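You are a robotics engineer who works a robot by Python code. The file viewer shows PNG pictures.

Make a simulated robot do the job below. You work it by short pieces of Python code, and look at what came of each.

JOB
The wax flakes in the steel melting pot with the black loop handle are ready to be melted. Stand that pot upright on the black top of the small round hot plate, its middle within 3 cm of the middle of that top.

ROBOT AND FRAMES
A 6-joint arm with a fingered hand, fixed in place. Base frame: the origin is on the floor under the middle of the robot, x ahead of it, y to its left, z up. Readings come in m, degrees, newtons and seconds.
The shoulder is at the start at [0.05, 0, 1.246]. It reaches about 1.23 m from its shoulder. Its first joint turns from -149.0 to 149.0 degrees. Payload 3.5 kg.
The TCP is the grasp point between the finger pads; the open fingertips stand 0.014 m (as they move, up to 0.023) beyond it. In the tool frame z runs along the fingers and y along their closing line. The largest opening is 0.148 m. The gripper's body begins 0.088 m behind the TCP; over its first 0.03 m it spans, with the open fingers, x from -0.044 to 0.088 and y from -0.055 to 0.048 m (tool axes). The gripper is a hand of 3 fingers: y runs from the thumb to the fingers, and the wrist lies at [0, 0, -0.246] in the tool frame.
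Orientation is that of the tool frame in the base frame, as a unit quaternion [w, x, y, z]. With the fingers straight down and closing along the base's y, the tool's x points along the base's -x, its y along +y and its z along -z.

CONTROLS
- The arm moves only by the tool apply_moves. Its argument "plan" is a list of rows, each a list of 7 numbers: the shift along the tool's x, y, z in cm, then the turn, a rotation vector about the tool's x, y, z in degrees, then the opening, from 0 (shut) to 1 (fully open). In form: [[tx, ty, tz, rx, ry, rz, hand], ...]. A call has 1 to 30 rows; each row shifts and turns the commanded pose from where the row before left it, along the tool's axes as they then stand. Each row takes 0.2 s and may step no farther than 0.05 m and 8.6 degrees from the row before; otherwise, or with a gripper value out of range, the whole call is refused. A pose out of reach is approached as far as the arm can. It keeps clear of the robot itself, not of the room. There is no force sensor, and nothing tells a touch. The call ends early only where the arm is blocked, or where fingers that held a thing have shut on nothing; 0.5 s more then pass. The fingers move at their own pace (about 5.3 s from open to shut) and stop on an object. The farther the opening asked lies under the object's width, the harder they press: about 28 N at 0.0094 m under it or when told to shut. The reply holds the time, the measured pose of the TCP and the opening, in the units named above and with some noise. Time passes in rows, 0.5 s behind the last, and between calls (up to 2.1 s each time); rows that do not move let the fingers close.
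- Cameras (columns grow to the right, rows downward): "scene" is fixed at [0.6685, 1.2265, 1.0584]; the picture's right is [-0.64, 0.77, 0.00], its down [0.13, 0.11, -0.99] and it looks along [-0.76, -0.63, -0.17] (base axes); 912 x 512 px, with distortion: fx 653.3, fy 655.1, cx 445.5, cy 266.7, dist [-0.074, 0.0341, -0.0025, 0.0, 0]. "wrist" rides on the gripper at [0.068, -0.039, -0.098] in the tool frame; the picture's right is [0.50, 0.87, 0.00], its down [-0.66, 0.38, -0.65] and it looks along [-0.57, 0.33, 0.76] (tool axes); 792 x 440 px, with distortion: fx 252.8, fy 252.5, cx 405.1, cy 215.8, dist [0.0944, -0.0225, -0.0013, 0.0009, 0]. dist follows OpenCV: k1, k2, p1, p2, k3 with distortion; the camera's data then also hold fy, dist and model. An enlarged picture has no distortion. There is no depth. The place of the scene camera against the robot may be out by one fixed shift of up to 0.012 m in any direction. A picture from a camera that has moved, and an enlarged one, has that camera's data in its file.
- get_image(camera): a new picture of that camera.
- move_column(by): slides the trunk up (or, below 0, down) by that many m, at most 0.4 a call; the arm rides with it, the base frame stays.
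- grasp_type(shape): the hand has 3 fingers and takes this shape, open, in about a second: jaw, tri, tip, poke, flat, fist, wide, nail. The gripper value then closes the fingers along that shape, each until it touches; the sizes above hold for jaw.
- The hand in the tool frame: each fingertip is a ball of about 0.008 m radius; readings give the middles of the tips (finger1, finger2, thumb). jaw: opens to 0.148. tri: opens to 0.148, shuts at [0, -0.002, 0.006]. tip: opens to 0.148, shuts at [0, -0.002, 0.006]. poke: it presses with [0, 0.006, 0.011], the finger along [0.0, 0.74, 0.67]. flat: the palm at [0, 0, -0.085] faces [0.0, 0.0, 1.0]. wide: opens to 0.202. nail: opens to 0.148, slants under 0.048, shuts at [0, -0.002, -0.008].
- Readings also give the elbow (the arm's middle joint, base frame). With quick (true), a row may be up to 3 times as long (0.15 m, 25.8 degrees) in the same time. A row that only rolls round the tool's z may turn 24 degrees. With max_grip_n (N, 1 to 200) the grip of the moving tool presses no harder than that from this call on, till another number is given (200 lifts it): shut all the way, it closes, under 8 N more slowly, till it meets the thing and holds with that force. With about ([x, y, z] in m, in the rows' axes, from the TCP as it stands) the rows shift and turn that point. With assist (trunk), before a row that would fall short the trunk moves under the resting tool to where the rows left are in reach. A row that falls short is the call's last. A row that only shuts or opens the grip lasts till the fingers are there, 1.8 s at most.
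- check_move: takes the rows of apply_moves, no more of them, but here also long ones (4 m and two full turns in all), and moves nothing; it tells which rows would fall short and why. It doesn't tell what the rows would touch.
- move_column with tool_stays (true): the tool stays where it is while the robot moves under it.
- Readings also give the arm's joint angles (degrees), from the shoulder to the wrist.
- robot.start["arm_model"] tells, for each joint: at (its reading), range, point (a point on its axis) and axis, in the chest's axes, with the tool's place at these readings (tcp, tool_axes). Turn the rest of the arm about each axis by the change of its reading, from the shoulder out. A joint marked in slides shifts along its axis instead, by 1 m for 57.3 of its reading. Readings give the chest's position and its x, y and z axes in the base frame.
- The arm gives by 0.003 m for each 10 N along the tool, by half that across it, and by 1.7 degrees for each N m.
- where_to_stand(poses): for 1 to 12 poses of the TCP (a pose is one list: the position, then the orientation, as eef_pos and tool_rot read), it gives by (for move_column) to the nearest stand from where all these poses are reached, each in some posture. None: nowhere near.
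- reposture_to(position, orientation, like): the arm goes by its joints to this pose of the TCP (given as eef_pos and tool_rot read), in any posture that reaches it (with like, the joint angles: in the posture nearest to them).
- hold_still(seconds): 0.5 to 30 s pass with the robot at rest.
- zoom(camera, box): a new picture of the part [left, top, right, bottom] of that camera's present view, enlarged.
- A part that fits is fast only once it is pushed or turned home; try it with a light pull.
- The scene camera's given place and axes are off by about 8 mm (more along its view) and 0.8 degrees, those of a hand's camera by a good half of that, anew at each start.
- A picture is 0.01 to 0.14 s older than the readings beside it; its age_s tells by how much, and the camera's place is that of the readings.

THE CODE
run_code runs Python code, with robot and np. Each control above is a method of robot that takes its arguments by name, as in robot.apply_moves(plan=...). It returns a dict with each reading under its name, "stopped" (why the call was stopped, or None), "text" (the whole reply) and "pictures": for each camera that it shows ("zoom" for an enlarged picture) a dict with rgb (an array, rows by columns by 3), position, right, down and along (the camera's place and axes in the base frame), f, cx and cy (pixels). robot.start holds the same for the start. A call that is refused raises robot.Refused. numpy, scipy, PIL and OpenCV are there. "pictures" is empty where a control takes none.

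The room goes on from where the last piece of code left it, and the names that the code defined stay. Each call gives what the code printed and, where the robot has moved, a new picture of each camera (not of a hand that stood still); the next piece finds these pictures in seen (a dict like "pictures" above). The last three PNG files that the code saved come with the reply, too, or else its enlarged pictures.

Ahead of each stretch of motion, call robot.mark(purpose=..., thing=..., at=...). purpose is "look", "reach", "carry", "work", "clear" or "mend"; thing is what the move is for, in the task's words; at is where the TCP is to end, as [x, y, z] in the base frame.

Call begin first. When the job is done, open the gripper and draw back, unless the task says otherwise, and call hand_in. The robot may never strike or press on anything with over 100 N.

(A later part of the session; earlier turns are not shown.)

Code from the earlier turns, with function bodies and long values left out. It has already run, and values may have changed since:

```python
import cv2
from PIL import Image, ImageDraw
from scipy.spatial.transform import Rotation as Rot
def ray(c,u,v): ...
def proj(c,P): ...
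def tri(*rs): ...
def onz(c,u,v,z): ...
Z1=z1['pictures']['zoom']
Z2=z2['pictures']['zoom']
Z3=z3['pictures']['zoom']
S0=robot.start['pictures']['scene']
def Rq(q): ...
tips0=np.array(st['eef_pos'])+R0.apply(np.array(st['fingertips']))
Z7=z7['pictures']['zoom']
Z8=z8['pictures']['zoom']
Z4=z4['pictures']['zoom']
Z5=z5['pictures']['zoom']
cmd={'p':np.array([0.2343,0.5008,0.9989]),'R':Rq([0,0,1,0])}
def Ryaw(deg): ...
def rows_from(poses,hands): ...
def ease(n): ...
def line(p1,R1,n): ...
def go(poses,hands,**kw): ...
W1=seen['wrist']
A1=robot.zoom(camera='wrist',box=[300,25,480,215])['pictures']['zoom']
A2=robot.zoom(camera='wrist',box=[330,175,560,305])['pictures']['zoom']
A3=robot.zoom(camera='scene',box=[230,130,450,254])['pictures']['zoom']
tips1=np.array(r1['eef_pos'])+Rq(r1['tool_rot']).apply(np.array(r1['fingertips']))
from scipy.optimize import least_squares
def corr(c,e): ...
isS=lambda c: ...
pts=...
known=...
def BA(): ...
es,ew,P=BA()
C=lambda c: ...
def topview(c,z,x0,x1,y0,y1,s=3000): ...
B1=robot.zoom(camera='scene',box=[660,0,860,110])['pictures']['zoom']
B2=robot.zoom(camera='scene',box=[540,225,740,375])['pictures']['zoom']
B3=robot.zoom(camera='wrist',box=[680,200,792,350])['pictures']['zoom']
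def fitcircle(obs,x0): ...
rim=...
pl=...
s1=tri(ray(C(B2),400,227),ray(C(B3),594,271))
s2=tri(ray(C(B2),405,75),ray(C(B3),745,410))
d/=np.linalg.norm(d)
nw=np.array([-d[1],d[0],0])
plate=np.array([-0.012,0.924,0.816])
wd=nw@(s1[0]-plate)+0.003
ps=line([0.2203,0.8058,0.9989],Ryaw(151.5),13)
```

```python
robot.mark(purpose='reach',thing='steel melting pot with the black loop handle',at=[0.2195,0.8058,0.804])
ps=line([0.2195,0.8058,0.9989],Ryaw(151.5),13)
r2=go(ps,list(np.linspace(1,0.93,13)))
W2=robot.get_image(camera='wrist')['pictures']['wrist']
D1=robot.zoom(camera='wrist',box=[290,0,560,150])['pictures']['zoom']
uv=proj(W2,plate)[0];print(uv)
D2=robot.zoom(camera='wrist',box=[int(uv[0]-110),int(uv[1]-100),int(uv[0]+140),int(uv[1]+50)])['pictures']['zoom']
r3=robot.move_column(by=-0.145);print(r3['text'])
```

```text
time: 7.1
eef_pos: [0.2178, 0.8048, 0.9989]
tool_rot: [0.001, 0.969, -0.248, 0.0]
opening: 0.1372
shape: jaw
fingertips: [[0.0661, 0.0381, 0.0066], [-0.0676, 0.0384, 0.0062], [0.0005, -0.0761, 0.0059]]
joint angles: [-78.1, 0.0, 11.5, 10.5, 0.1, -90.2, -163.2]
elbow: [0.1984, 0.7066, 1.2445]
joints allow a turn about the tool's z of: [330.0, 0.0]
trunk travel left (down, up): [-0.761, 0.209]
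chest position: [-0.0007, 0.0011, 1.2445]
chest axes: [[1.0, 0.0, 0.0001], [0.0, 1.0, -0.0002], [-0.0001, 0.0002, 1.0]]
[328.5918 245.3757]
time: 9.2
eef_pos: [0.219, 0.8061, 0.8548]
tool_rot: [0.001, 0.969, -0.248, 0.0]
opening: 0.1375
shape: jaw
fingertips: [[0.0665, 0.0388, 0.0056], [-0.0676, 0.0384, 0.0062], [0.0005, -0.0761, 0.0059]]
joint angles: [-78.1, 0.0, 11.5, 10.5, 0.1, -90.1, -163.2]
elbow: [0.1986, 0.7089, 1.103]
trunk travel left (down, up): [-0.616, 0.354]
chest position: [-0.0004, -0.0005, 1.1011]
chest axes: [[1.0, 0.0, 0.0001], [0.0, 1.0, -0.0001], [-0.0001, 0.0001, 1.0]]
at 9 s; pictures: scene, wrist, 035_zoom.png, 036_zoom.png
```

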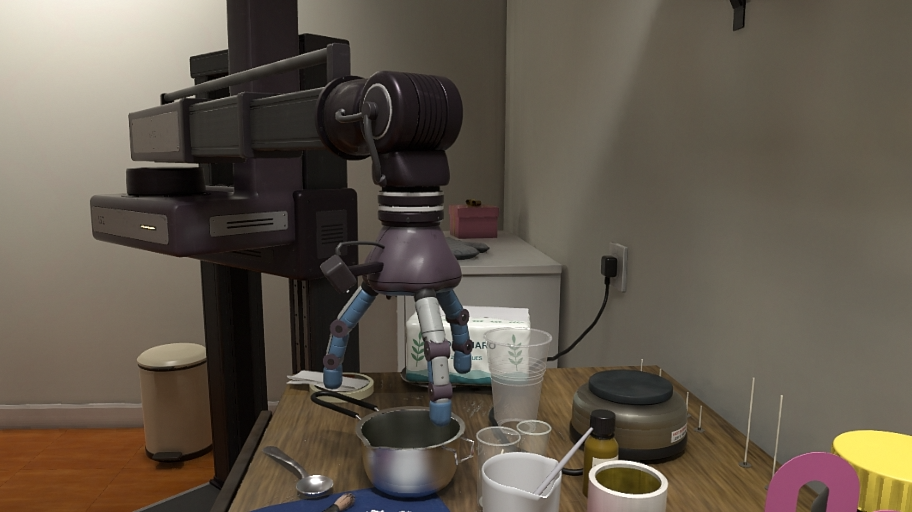

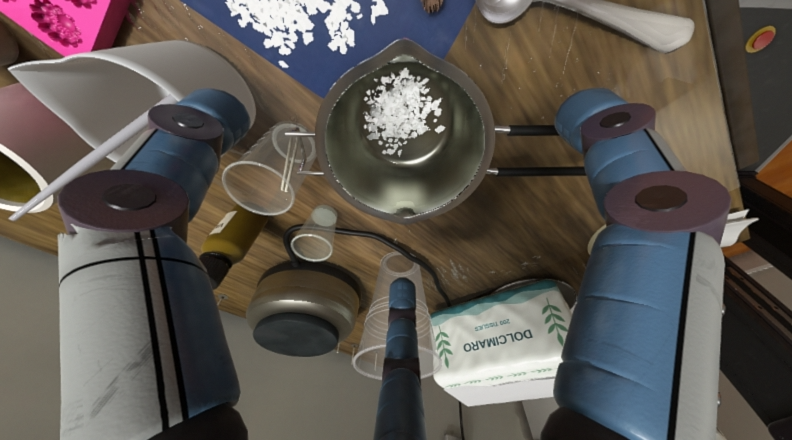

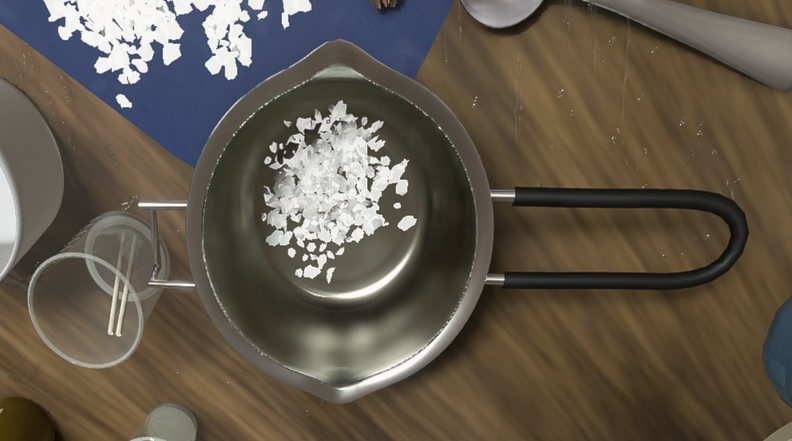

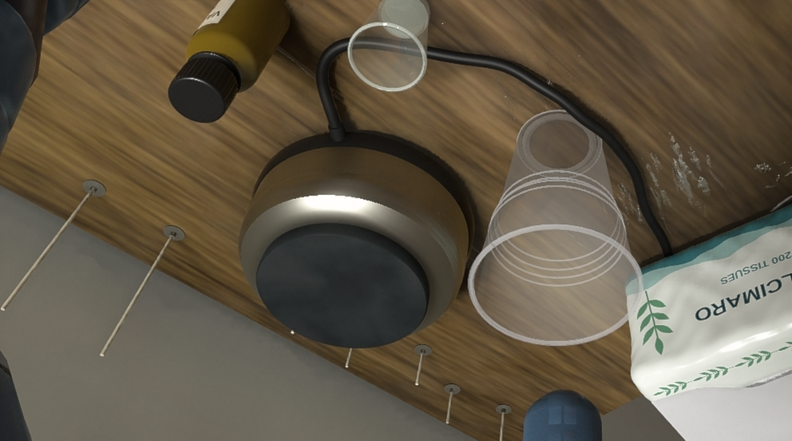

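```python
W3=seen['wrist'];S3=seen['scene']
E1=robot.zoom(camera='wrist',box=[260,30,580,230])['pictures']['zoom']
E2=robot.zoom(camera='scene',box=[300,340,600,508])['pictures']['zoom']
E3=robot.zoom(camera='wrist',box=[190,235,450,390])['pictures']['zoom']
tips3=np.array(r3['eef_pos'])+Rq(r3['tool_rot']).apply(np.array(r3['fingertips']))
print(tips3,proj(C(E2),tips3))
for n in ['sleeveA','sleeveB','spoutA','spoutB','looptip']: print(n,proj(C(E1),P[n]),proj(C(D1),P[n]))
```

```text
[[0.2587 0.7401 0.8493]
 [0.1413 0.8049 0.8486]
 [0.256  0.8726 0.8488]] [[106.4817 121.3716]
 [490.6445  78.7907]
 [420.6952 227.6163]]
sleeveA [[589.2255 218.638 ]] [[512.98   193.4678]]
sleeveB [[564.2898 309.346 ]] [[501.3078 277.526 ]]
spoutA [[360.4128  19.0043]] [[340.2187  34.3503]]
spoutB [[359.1419 428.4217]] [[337.6974 404.0944]]
looptip [[873.7855 260.1244]] [[739.9333 232.955 ]]
at 9 s; pictures: 039_zoom.png, 040_zoom.png, 041_zoom.png
```

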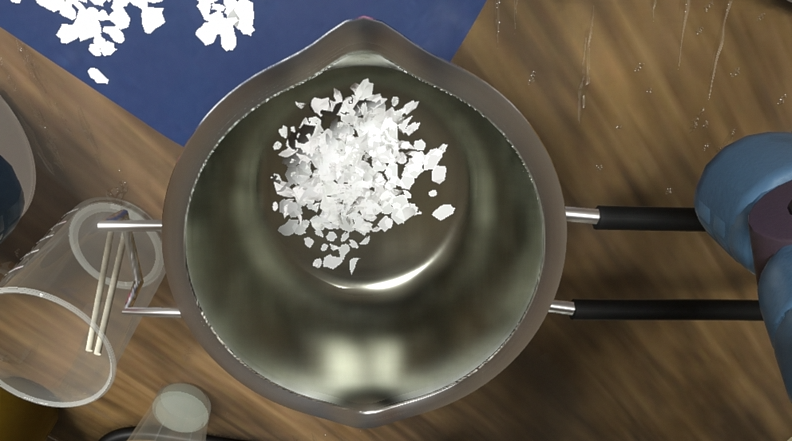

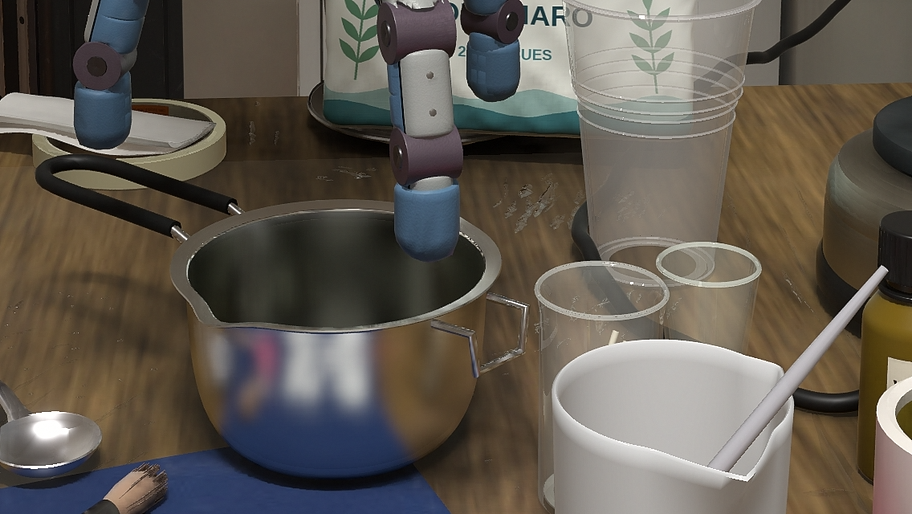

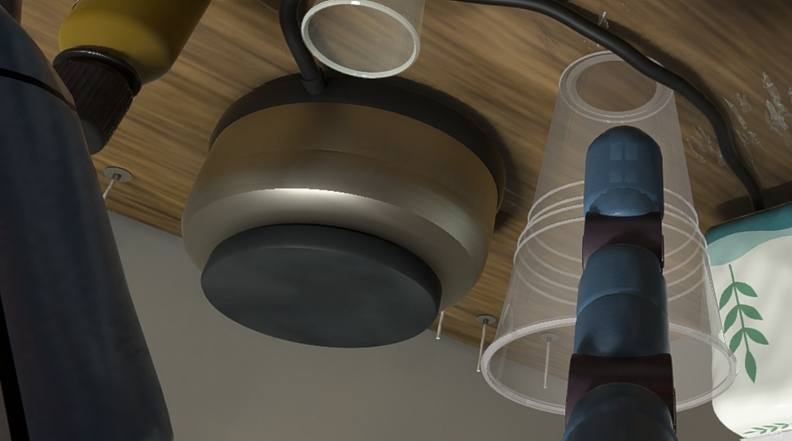

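```python
pts['sleeveA']+=[(E1,598,216),(D1,514,196)]
pts['sleeveB']+=[(E1,573,309),(D1,503,280)]
pts['spoutA']+=[(E1,362,18),(D1,339,39)]
pts['spoutB']+=[(E1,362,428),(D1,338,403)]
pts['looptip']=[(D1,740,237),(A1,495,38),(Z3,290,135)]
pts['hookA']=[(E1,99,225),(D1,139,205),(Z8,708,383)]
pts['hookB']=[(E1,124,311),(D1,149,282),(Z8,815,329)]
pts['plate']+=[(D2,342,291),(E3,320,296)]
pts['cuptop']+=[(D2,556,285),(E3,609,366)]
pts['cupbot']+=[(D2,560,140),(E3,615,86)]
pts['glass']+=[(D2,388,56),(E3,360,39)]
pts['cap']+=[(D2,197,100)]
pts['wick1']+=[(D2,174,232),(E3,118,174)]
pts['beaker']+=[(D1,85,310)]
pts.pop('matcorner');pts.pop('brushend')
known+= [(E2,103,126,tips3[0]),(E2,493,80,tips3[1]),(E2,427,234,tips3[2])]
es,ew,P=BA()
rim+=[(E1,163,225),(E1,200,122),(E1,520,110),(E1,567,230),(E1,530,335),(E1,450,400),(E1,280,404),(E1,200,345),(D1,186,230),(D1,491,215),(D1,225,117),(D1,450,106),(D1,440,354),(D1,230,344)]
print('rim',fitcircle(rim,[0.22,0.806,0.808,0.053]))
pl+=[(D2,257,285),(D2,290,331),(D2,355,348),(D2,410,332),(D2,428,300),(E3,201,283),(E3,250,330),(E3,340,348),(E3,410,336),(E3,439,308)]
print('plate',fitcircle(pl,[-0.012,0.924,0.815,0.05]))
jug=[(E2,552,395),(E2,580,355),(E2,660,340),(E2,740,350),(E2,590,444),(E2,660,467),(A2,82,195),(A2,60,152),(A2,10,133),(A2,30,238)]
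print('jug',fitcircle(jug,[0.24,0.95,0.84,0.035]))
```

```text
cost 43.340262950718696 scene [ 0.0024 -0.0131  0.0227] [-0.0655 -0.4925 -0.3119] wrist [0.0014 0.0002 0.0047] [ 0.0087 -0.2851 -0.1078]
sleeveA [0.2379 0.7482 0.8097]
sleeveB [0.2113 0.7477 0.8094]
looptip [0.2258 0.6684 0.8067]
spoon [0.2971 0.7517 0.7592]
spoutA [0.2777 0.8064 0.8078]
spoutB [0.1617 0.8048 0.8056]
cap [0.122  0.9569 0.831 ]
glass [0.1252 0.8842 0.7984]
cupbot [0.044  0.8083 0.7509]
cuptop [0.0436 0.8077 0.8596]
beaker [0.1999 0.8945 0.818 ]
plate [-0.0099  0.9243  0.8158]
wick1 [-0.0296  1.0478  0.7503]
wick2top [-0.1416  0.9622  0.7602]
wick3top [-0.1796  0.93    0.7553]
hookA [0.2321 0.8722 0.8092]
hookB [0.2073 0.8724 0.8089]
[ 0.3 -1.6  2.8 -0.1 -0.8 -0.5  0.5  0.1  1.6  0.  -0.8 -0.3  0.4 -0.4
  0.3 -0.1  0.1 -0.9 -1.3  0.4  0.6 -1.2  0.4 -0.7  0.3 -0.7 -1.5  0.2
  0.3 -0.9 -0.1 -0.5  2.5  0.9 -0.8  0.4 -0.5  0.1  0.3 -0.1  0.   0.1
  0.4 -0.1  1.6 -0.7 -0.3 -0.2 -0.1  0.1  0.8 -1.4 -0.5  0.2  0.2  0.3
 -0.6 -0.1  0.4  0.1  0.2 -0.   0.1  0.3  0.2 -0.8  0.   0.1 -0.   0.2
  0.3  0.2 -0.4 -0.8 -0.   0.3  0.1 -0.   1.5 -1.7 -2.2 -0.1  0.  -0.4
 -0.4  2.6 -0.3  0.3  0.   0.3 -0.7  0.2  0.6  1.2  0.1 -0.2 -0.1  0.1
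 -0.2  0.1  0.1  0.2 -0.2  1.2 -1.5  1.6  0.3  0.8  0.8  0.  -0.1  0.1
 -0.4 -0.8 -0.3  0.7  0.2  0.2  0.7 -2.1 -0.2 -6.9 -0.7  2.1  0.2  4.5
 -0.4  1.   0.4 -0.6 -0.   0.3 -0.6  0.5  0.5 -0.2 -0.2  0.3 -1.3  0.6
 -0.6  1.5 -0.3 -1.  -0.1  0.5  1.  -0.5  0.3 -1.   1.2 -0.6 -0.1 -0.
 -1.  -0.9]
rim (array([0.2203, 0.8053, 0.8084, 0.0525]), array([ 0.5,  0.5, -1.6, -1.4, -1.4,  0.2, -1.2, -1.4, -1.5, -0.1,  0.9,
        0.3,  0.2,  1.1,  1.4,  0.5,  0.3, -0.2, -0.4,  0.1,  1.3,  1.2,
       -0.1, -0.4,  0.3,  0.4,  0.4, -1. , -0.6,  0.1,  0.6,  1. ]))
plate (array([-0.0105,  0.924 ,  0.8175,  0.0455]), array([ 1.3, -2.2, -1.9,  0.9, -0.6, -1.2, -1.2,  2. ,  0.6, -1.3,  0.3,
        0.7,  0.4, -0.7,  0.9, -0.7, -1.2,  0.5, -0.4,  1.8,  1.7, -0.9,
        1.1]))
jug (array([0.2343, 0.9447, 0.8138, 0.0349]), array([-1. ,  0.7,  0.2,  0.9, -0. ,  1.2, -0.5,  0.8, -1.1, -1.2]))
at 9 s; pictures: none, as the robot has not moved
```

```python
robot.mark(purpose='reach',thing='steel melting pot with the black loop handle',at=[0.2195,0.8058,0.803])
r4=robot.move_column(by=-0.052);print(r4['text'])
F1=robot.zoom(camera='scene',box=[300,340,600,508])['pictures']['zoom']
```

```text
time: 10.4
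eef_pos: [0.2194, 0.8053, 0.8025]
tool_rot: [0.001, 0.969, -0.248, 0.0]
opening: 0.1375
shape: jaw
fingertips: [[0.0665, 0.0388, 0.0056], [-0.0676, 0.0384, 0.0062], [0.0005, -0.0761, 0.0059]]
joint angles: [-78.1, 0.0, 11.5, 10.5, 0.1, -90.1, -163.1]
elbow: [0.1987, 0.7078, 1.0515]
trunk travel left (down, up): [-0.564, 0.406]
chest position: [0.0009, -0.0003, 1.049]
chest axes: [[1.0, 0.0, 0.0001], [0.0, 1.0, -0.0001], [-0.0001, 0.0001, 1.0]]
at 10 s; pictures: scene, wrist, 043_zoom.png
```

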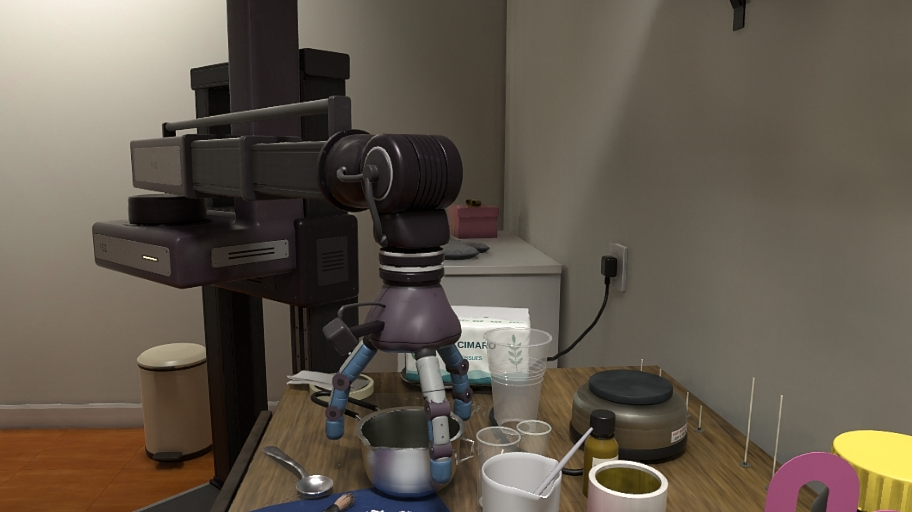

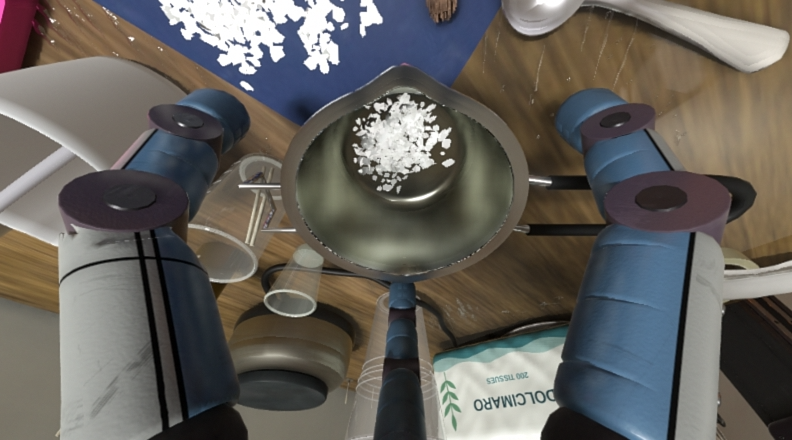

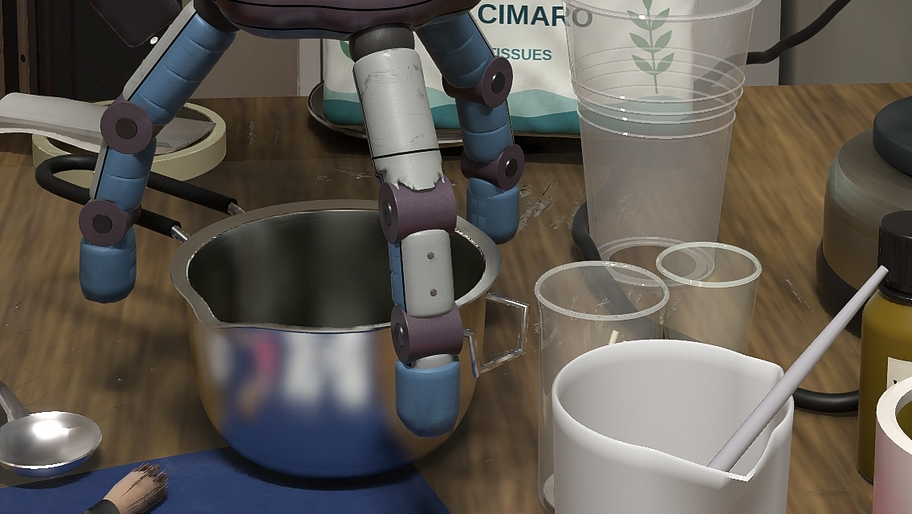

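```python
W4=seen['wrist']
r5=robot.apply_moves(plan=[[0,0,0,0,0,0,0.60],[0,0,0,0,0,0,0.60]],max_grip_n=16);print(r5['text'])
F2=robot.zoom(camera='scene',box=[300,340,600,508])['pictures']['zoom']
F3=robot.zoom(camera='wrist',box=[190,50,630,320])['pictures']['zoom']
```

```text
time: 12.5
eef_pos: [0.2195, 0.8054, 0.8024]
tool_rot: [0.001, 0.969, -0.248, 0.0]
opening: 0.0921
shape: jaw
fingertips: [[0.0464, 0.0262, 0.0056], [-0.0454, 0.0237, 0.0063], [0.0003, -0.0572, 0.0063]]
joint angles: [-78.1, 0.0, 11.5, 10.5, 0.1, -90.1, -163.1]
elbow: [0.1986, 0.707, 1.0478]
joints allow a turn about the tool's z of: [330.0, 0.0]
trunk travel left (down, up): [-0.564, 0.406]
chest position: [0.001, -0.0002, 1.049]
chest axes: [[1.0, 0.0, 0.0], [0.0, 1.0, -0.0003], [0.0, 0.0003, 1.0]]
at 13 s; pictures: scene, wrist, 046_zoom.png, 047_zoom.png
```

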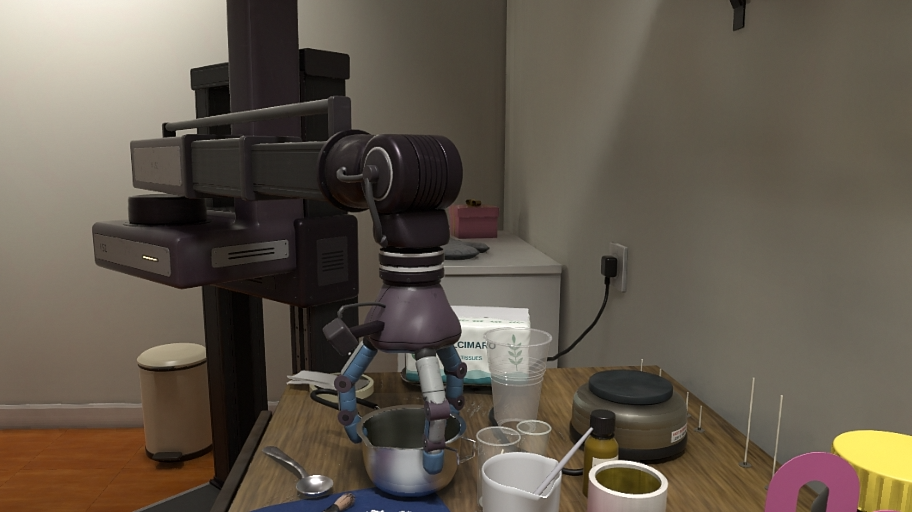

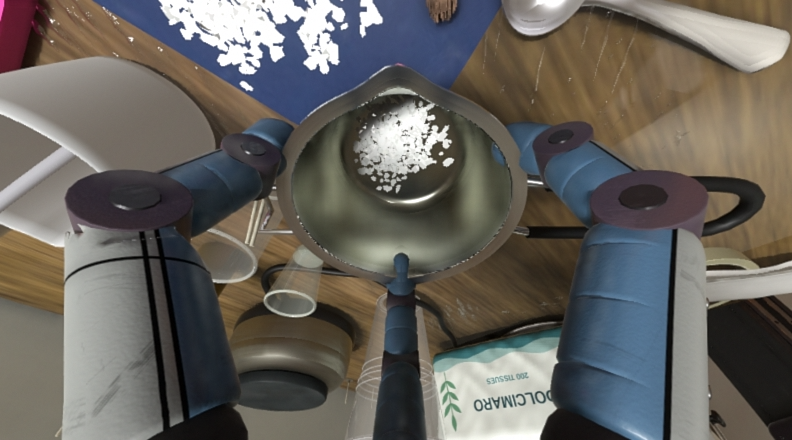

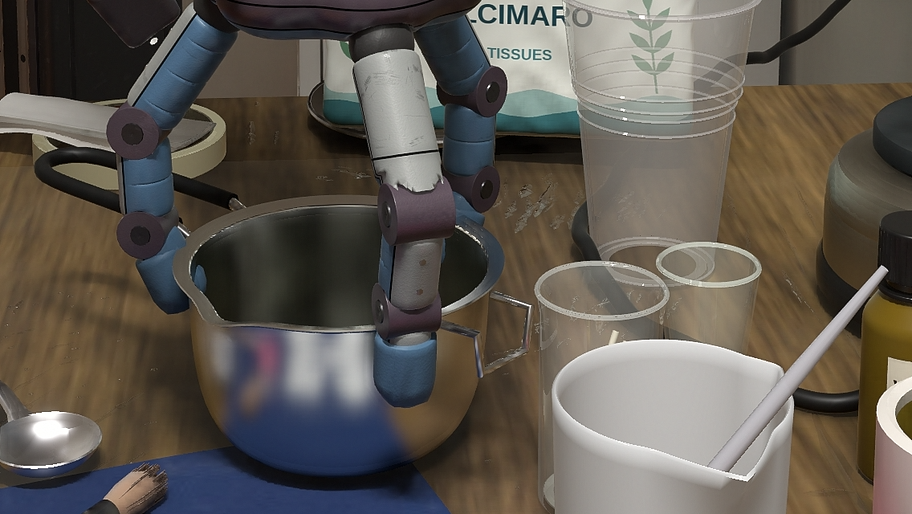

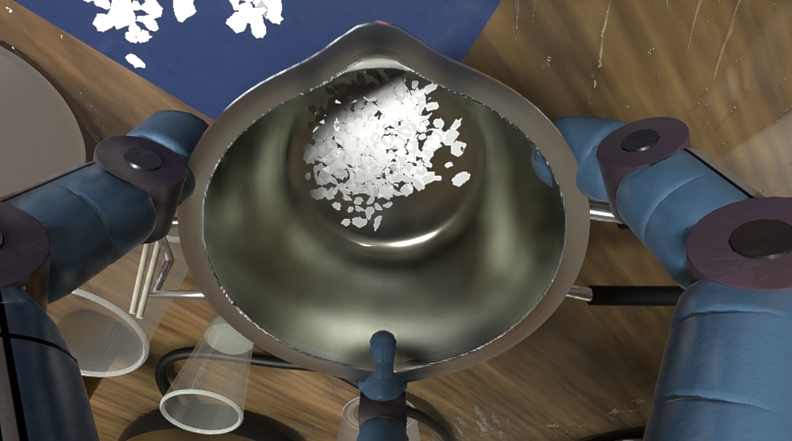

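```python
W5=seen['wrist']
robot.mark(purpose='carry',thing='steel melting pot with the black loop handle',at=[-0.0105,0.924,0.868])
r6=robot.move_column(by=0.025);print(r6['text'])
G2=robot.zoom(camera='scene',box=[300,340,600,508])['pictures']['zoom']
G3=robot.zoom(camera='wrist',box=[190,50,630,320])['pictures']['zoom']
```

```text
time: 13.4
eef_pos: [0.219, 0.8063, 0.8286]
tool_rot: [0.001, 0.969, -0.248, 0.0]
opening: 0.0921
shape: jaw
fingertips: [[0.0464, 0.0262, 0.0056], [-0.0454, 0.0237, 0.0063], [0.0003, -0.0572, 0.0063]]
joint angles: [-78.1, 0.0, 11.5, 10.5, 0.1, -90.1, -163.2]
elbow: [0.2002, 0.7063, 1.0757]
trunk travel left (down, up): [-0.589, 0.381]
chest position: [-0.0004, -0.0002, 1.0738]
chest axes: [[1.0, 0.0, 0.0], [0.0, 1.0, -0.0002], [0.0, 0.0002, 1.0]]
at 14 s; pictures: scene, wrist, 050_zoom.png, 051_zoom.png
```

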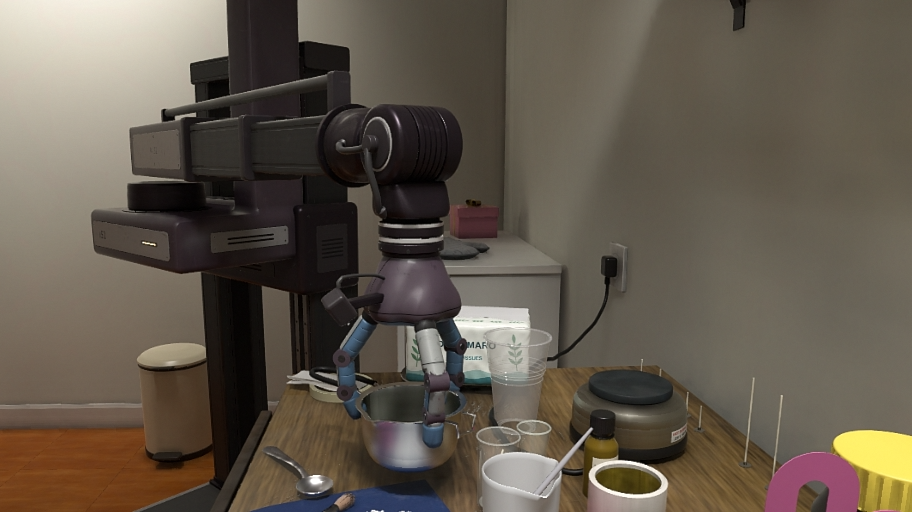

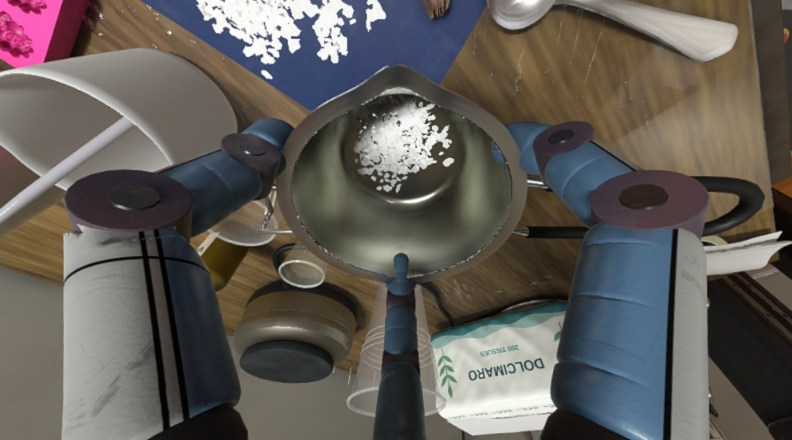

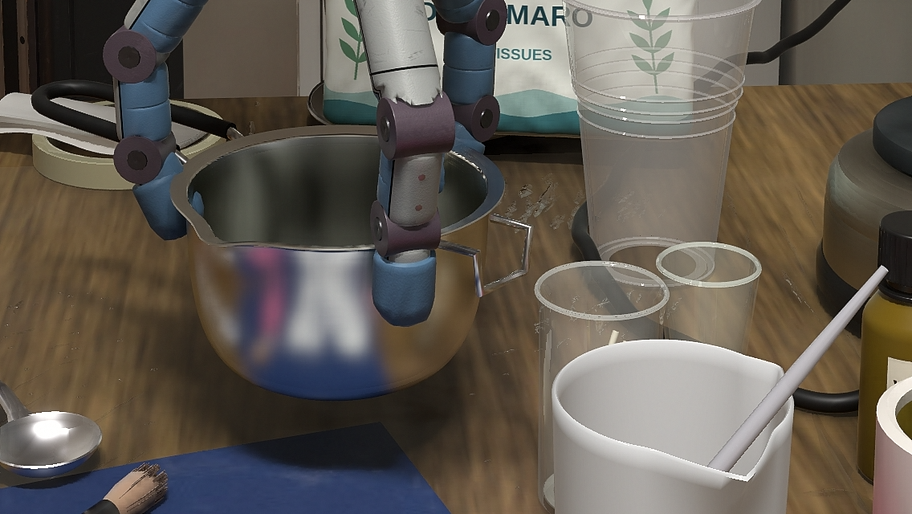

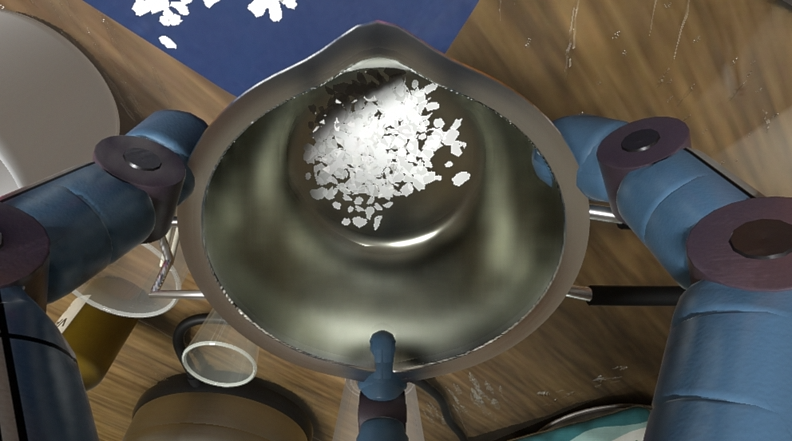

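```python
r7=robot.move_column(by=0.108);print(r7['text'])
W7=robot.get_image(camera='wrist')['pictures']['wrist']
ps=line([-0.0105,0.9235,cmd['p'][2]],Ryaw(117),16)
chk=robot.check_move(plan=rows_from(ps,[0.60]*16))['text'];print(chk)
if chk.startswith('every') and abs(r7['opening']-0.0921)<0.002 and r7['eef_pos'][2]>0.93:
    r8=go(ps,[0.60]*16)
H2=robot.zoom(camera='scene',box=[470,230,810,450])['pictures']['zoom']
H3=robot.zoom(camera='wrist',box=[190,50,630,320])['pictures']['zoom']
```

```text
time: 15.5
eef_pos: [0.2189, 0.8049, 0.9361]
tool_rot: [0.0, 0.969, -0.248, -0.001]
opening: 0.0921
shape: jaw
fingertips: [[0.0464, 0.0262, 0.0056], [-0.0454, 0.0237, 0.0063], [0.0003, -0.0572, 0.0063]]
joint angles: [-78.1, 0.0, 11.5, 10.5, 0.1, -90.1, -163.1]
elbow: [0.1989, 0.706, 1.1831]
trunk travel left (down, up): [-0.697, 0.273]
chest position: [-0.0011, -0.0001, 1.1816]
chest axes: [[1.0, 0.0, 0.0], [0.0, 1.0, -0.0004], [0.0, 0.0004, 1.0]]
every row is in reach
fingertips at the last pose, as now bent (base frame): [[-0.013, 0.869, 0.93], [-0.053, 0.952, 0.93], [0.04, 0.949, 0.93]]
time: 19.0
eef_pos: [-0.0115, 0.9233, 0.9358]
tool_rot: [0.0, 0.853, -0.523, 0.002]
opening: 0.0922
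shape: jaw
fingertips: [[0.0471, 0.0249, 0.0063], [-0.0454, 0.0237, 0.0063], [0.0006, -0.0578, 0.0058]]
joint angles: [-93.8, 0.0, 14.4, 13.4, -0.2, -90.1, -113.1]
elbow: [-0.0045, 0.8249, 1.1835]
joints allow a turn about the tool's z of: [280.0, -60.0]
trunk travel left (down, up): [-0.697, 0.273]
chest position: [-0.0012, -0.0001, 1.1816]
chest axes: [[1.0, 0.0, 0.0001], [0.0, 1.0, -0.0003], [-0.0001, 0.0003, 1.0]]
at 19 s; pictures: scene, wrist, 057_zoom.png, 058_zoom.png
```

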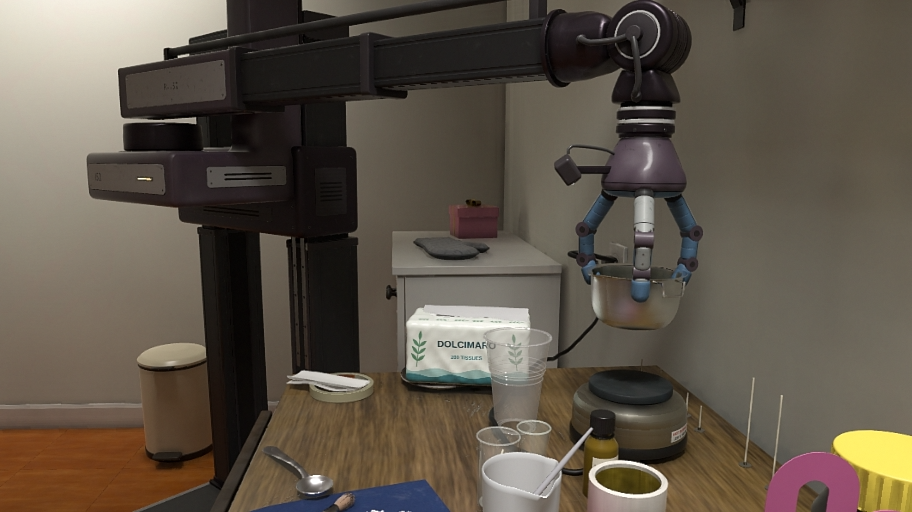

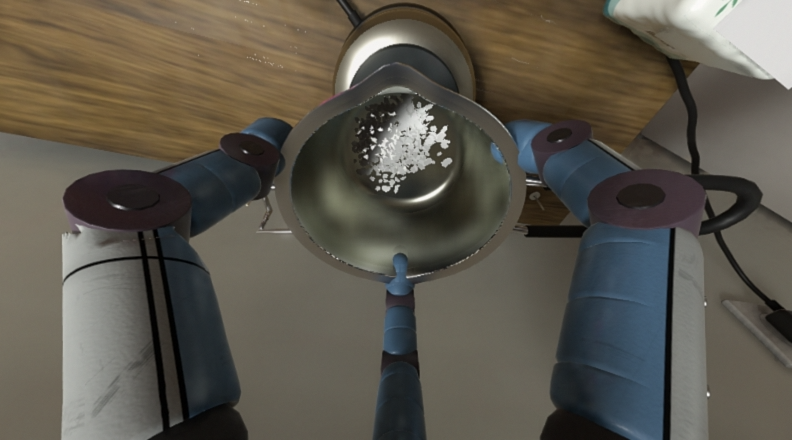

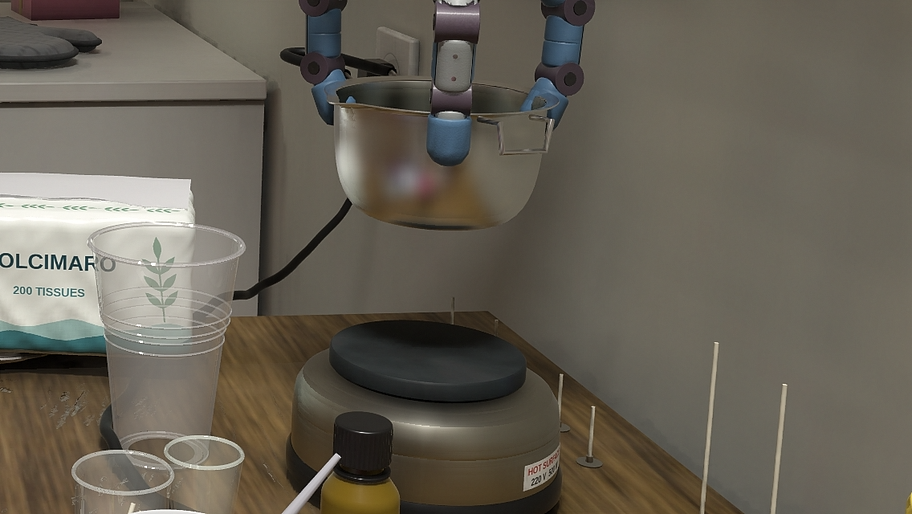

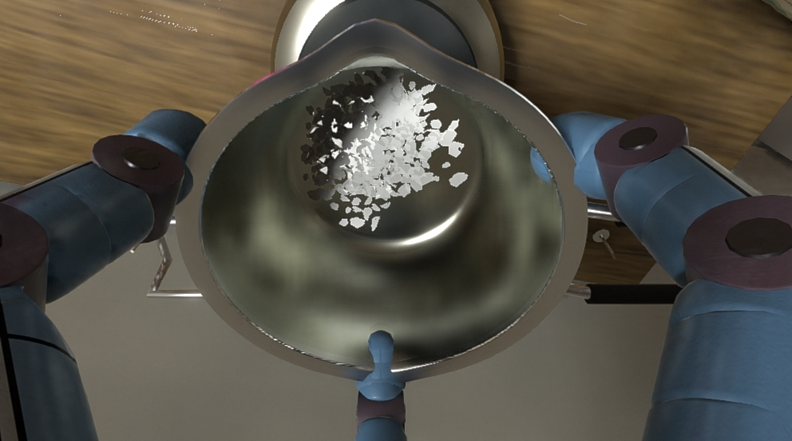

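```python
def circ(c,r,z,n=90):
    a=np.linspace(0,2*np.pi,n);return np.c_[c[0]+r*np.cos(a),c[1]+r*np.sin(a),np.full(n,z)]
def overlay(c,curves,name):
    im=np.ascontiguousarray(c['rgb']).copy()
    for pts_,col in curves:
        for u,v in proj(C(c),pts_): cv2.circle(im,(int(round(u)),int(round(v))),1,col,-1)
    Image.fromarray(im).save(name)
H4=robot.zoom(camera='wrist',box=[300,0,510,120])['pictures']['zoom']
overlay(H4,[(circ([-0.0105,0.924],0.0455,0.816),(0,255,0))],'ov1.png')
r9=robot.move_column(by=-0.059);print(r9['text'])
J2=robot.zoom(camera='scene',box=[545,305,725,415])['pictures']['zoom']
tz=r9['chest position'][2]-1.049
overlay(J2,[(circ([-0.0105,0.924],0.0455,0.816),(0,255,0)),(circ([-0.0105,0.924],0.0525,0.8095+tz),(255,0,0))],'ov2.png')
Image.fromarray(J2['rgb']).save('j2.png')
```

```text
time: 20.2
eef_pos: [-0.011, 0.924, 0.8768]
tool_rot: [0.0, 0.853, -0.523, 0.002]
opening: 0.0921
shape: jaw
fingertips: [[0.0471, 0.0249, 0.0063], [-0.0454, 0.0237, 0.0063], [0.0006, -0.0578, 0.0058]]
joint angles: [-93.8, 0.0, 14.4, 13.4, -0.1, -90.0, -113.2]
elbow: [-0.0071, 0.824, 1.1229]
trunk travel left (down, up): [-0.638, 0.332]
chest position: [-0.0001, 0.0002, 1.123]
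chest axes: [[1.0, 0.0, 0.0001], [0.0, 1.0, -0.0002], [-0.0001, 0.0002, 1.0]]
at 20 s; pictures: scene, wrist, ov1.png, ov2.png, j2.png
```

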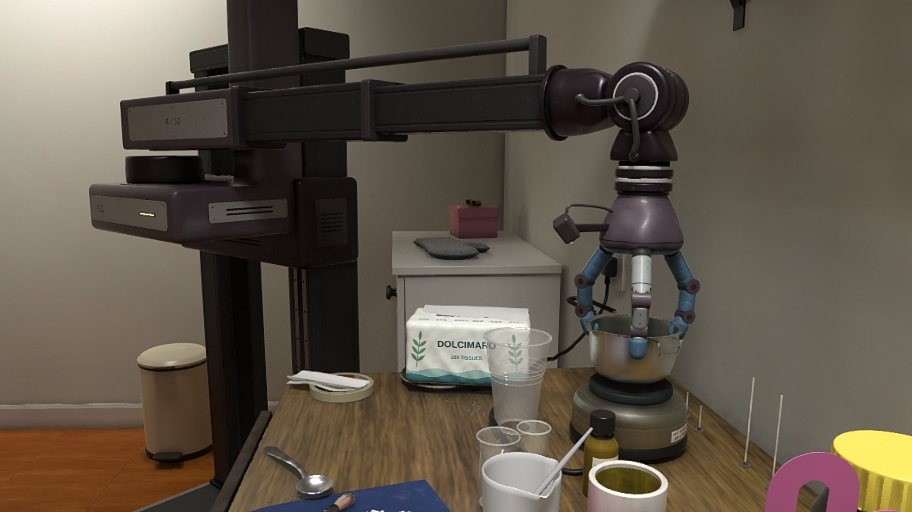

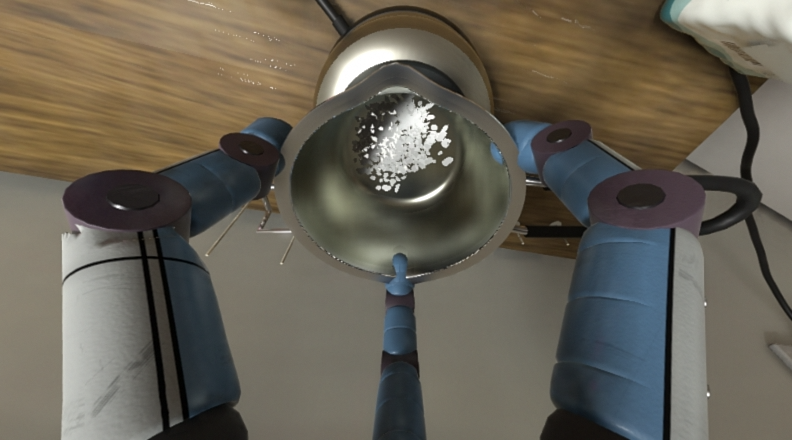

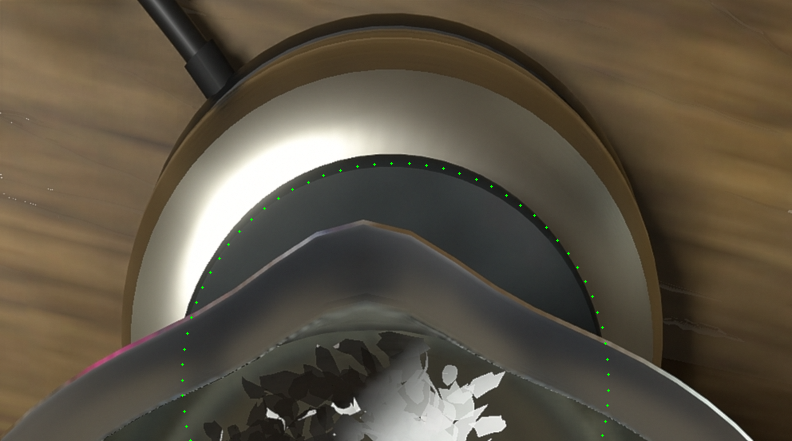

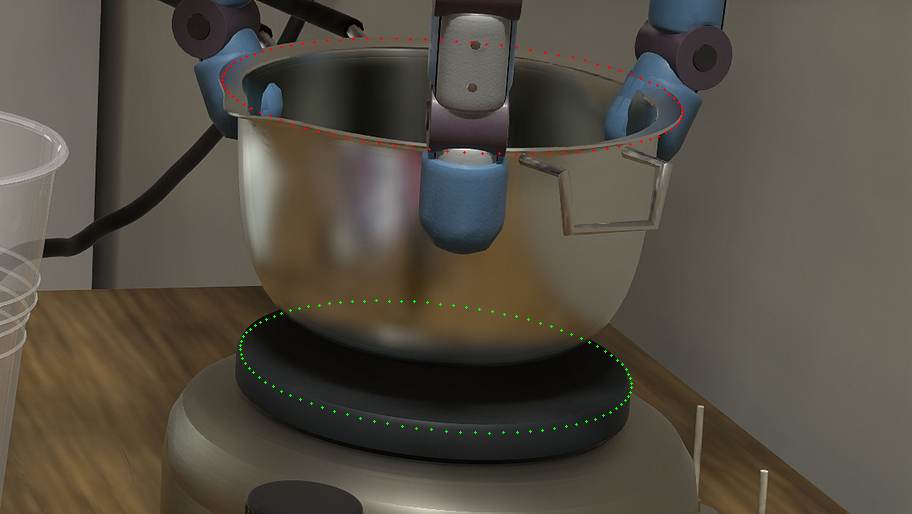

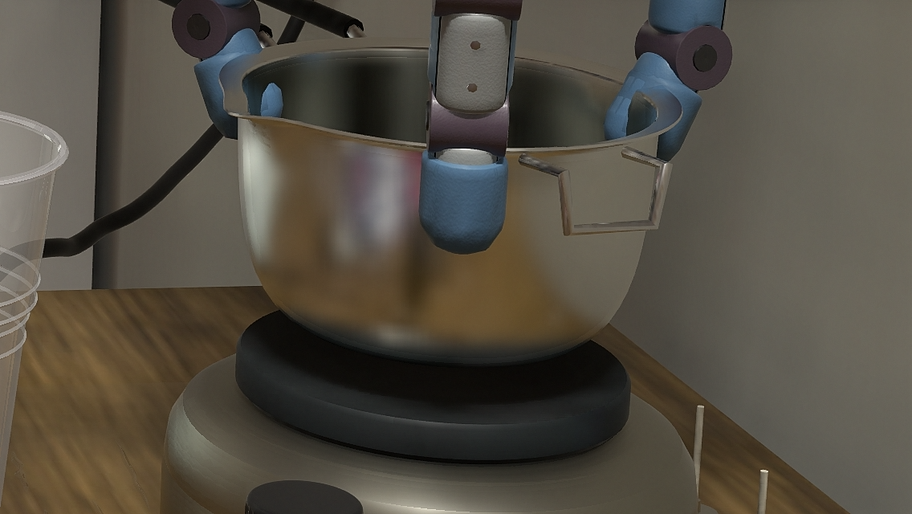

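```python
Wb=robot.zoom(camera='wrist',box=[190,50,630,320])['pictures']['zoom']
r10=robot.move_column(by=-0.0095);print(r10['text'])
K2=robot.zoom(camera='scene',box=[545,305,725,415])['pictures']['zoom']
K3=robot.zoom(camera='wrist',box=[190,50,630,320])['pictures']['zoom']
def shift(a,b,box,m=60):
    l,t,r,bt=box;ga=cv2.cvtColor(a['rgb'],cv2.COLOR_RGB2GRAY);gb=cv2.cvtColor(b['rgb'],cv2.COLOR_RGB2GRAY)
    L,T=max(l-m,0),max(t-m,0)
    s=cv2.matchTemplate(gb[T:bt+m,L:r+m],ga[t:bt,l:r],cv2.TM_CCOEFF_NORMED);_,mx,_,loc=cv2.minMaxLoc(s)
    return loc[0]+L-l,loc[1]+T-t,round(mx,2)
print('hook',shift(J2,K2,(515,150,650,240)),'thumb',shift(J2,K2,(435,15,510,110)),'px per mm',K2['f']/750)
print('pot in hand',shift(Wb,K3,(300,60,470,240),20))
```

```text
time: 21.3
eef_pos: [-0.0113, 0.9225, 0.8684]
tool_rot: [0.001, 0.853, -0.523, 0.001]
opening: 0.0912
shape: jaw
fingertips: [[0.0471, 0.0249, 0.0063], [-0.045, 0.0233, 0.0062], [0.0006, -0.0578, 0.0058]]
joint angles: [-93.8, 0.0, 14.4, 13.4, 0.0, -90.1, -113.2]
elbow: [-0.0033, 0.824, 1.1118]
trunk travel left (down, up): [-0.628, 0.342]
chest position: [0.0003, -0.0003, 1.1121]
chest axes: [[1.0, 0.0, 0.0001], [0.0, 1.0, 0.0], [-0.0001, 0.0, 1.0]]
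hook (0, 36, 0.9) thumb (-3, 43, 0.95) px per mm 3.9787999999999997
pot in hand (-1, 3, 0.98)
at 21 s; pictures: scene, wrist, 064_zoom.png, 066_zoom.png, 067_zoom.png
```

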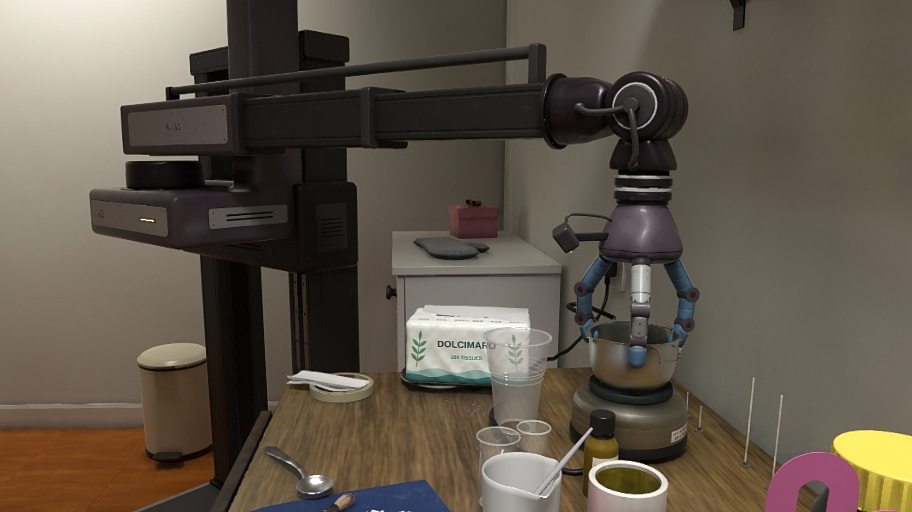

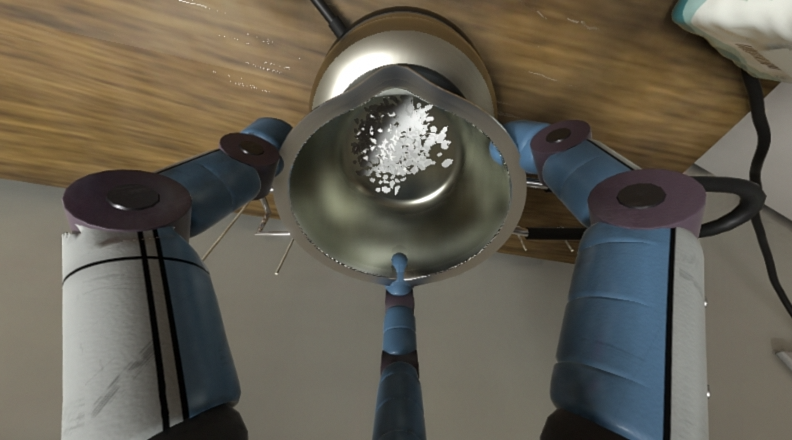

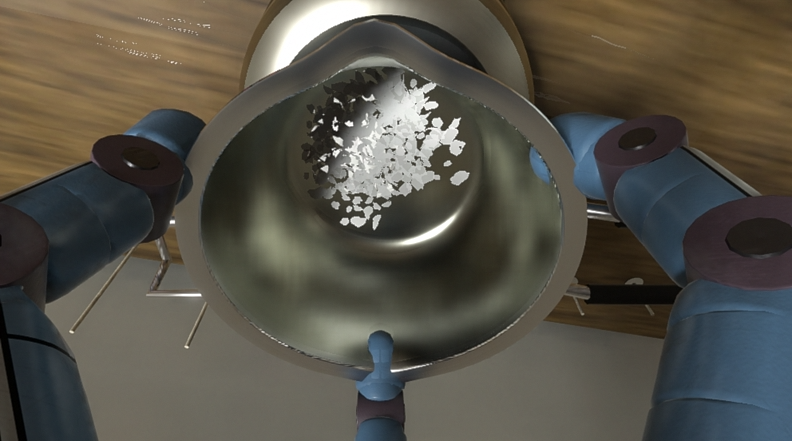

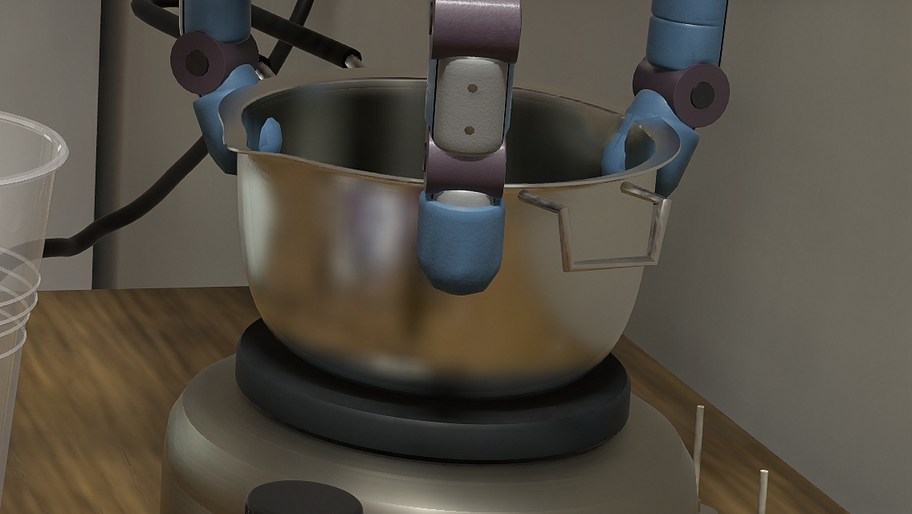

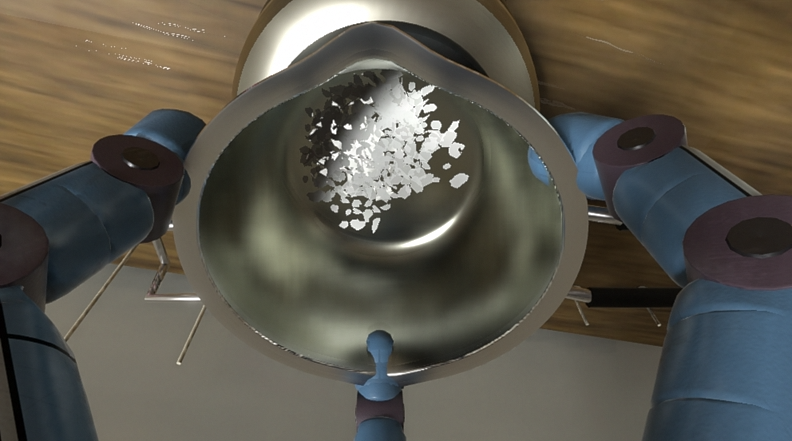

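```python
robot.mark(purpose='clear',thing='steel melting pot with the black loop handle',at=[0.10,0.70,0.94])
r11=robot.apply_moves(plan=[[0,0,0,0,0,0,1.0],[0,0,0,0,0,0,1.0]]);print(r11['text'])
L2=robot.zoom(camera='scene',box=[480,270,760,430])['pictures']['zoom']
```

```text
time: 23.3
eef_pos: [-0.0102, 0.923, 0.8671]
tool_rot: [0.0, 0.853, -0.523, 0.002]
opening: 0.148
shape: jaw
fingertips: [[0.0706, 0.0417, 0.0058], [-0.0717, 0.0405, 0.0058], [-0.0005, -0.0821, 0.0069]]
joint angles: [-93.8, 0.0, 14.4, 13.4, -0.1, -90.1, -113.2]
elbow: [-0.0049, 0.8221, 1.1124]
joints allow a turn about the tool's z of: [280.0, -60.0]
trunk travel left (down, up): [-0.628, 0.342]
chest position: [0.0003, -0.0002, 1.112]
chest axes: [[1.0, 0.0, 0.0001], [0.0, 1.0, -0.0002], [-0.0001, 0.0002, 1.0]]
at 23 s; pictures: scene, wrist, 070_zoom.png
```

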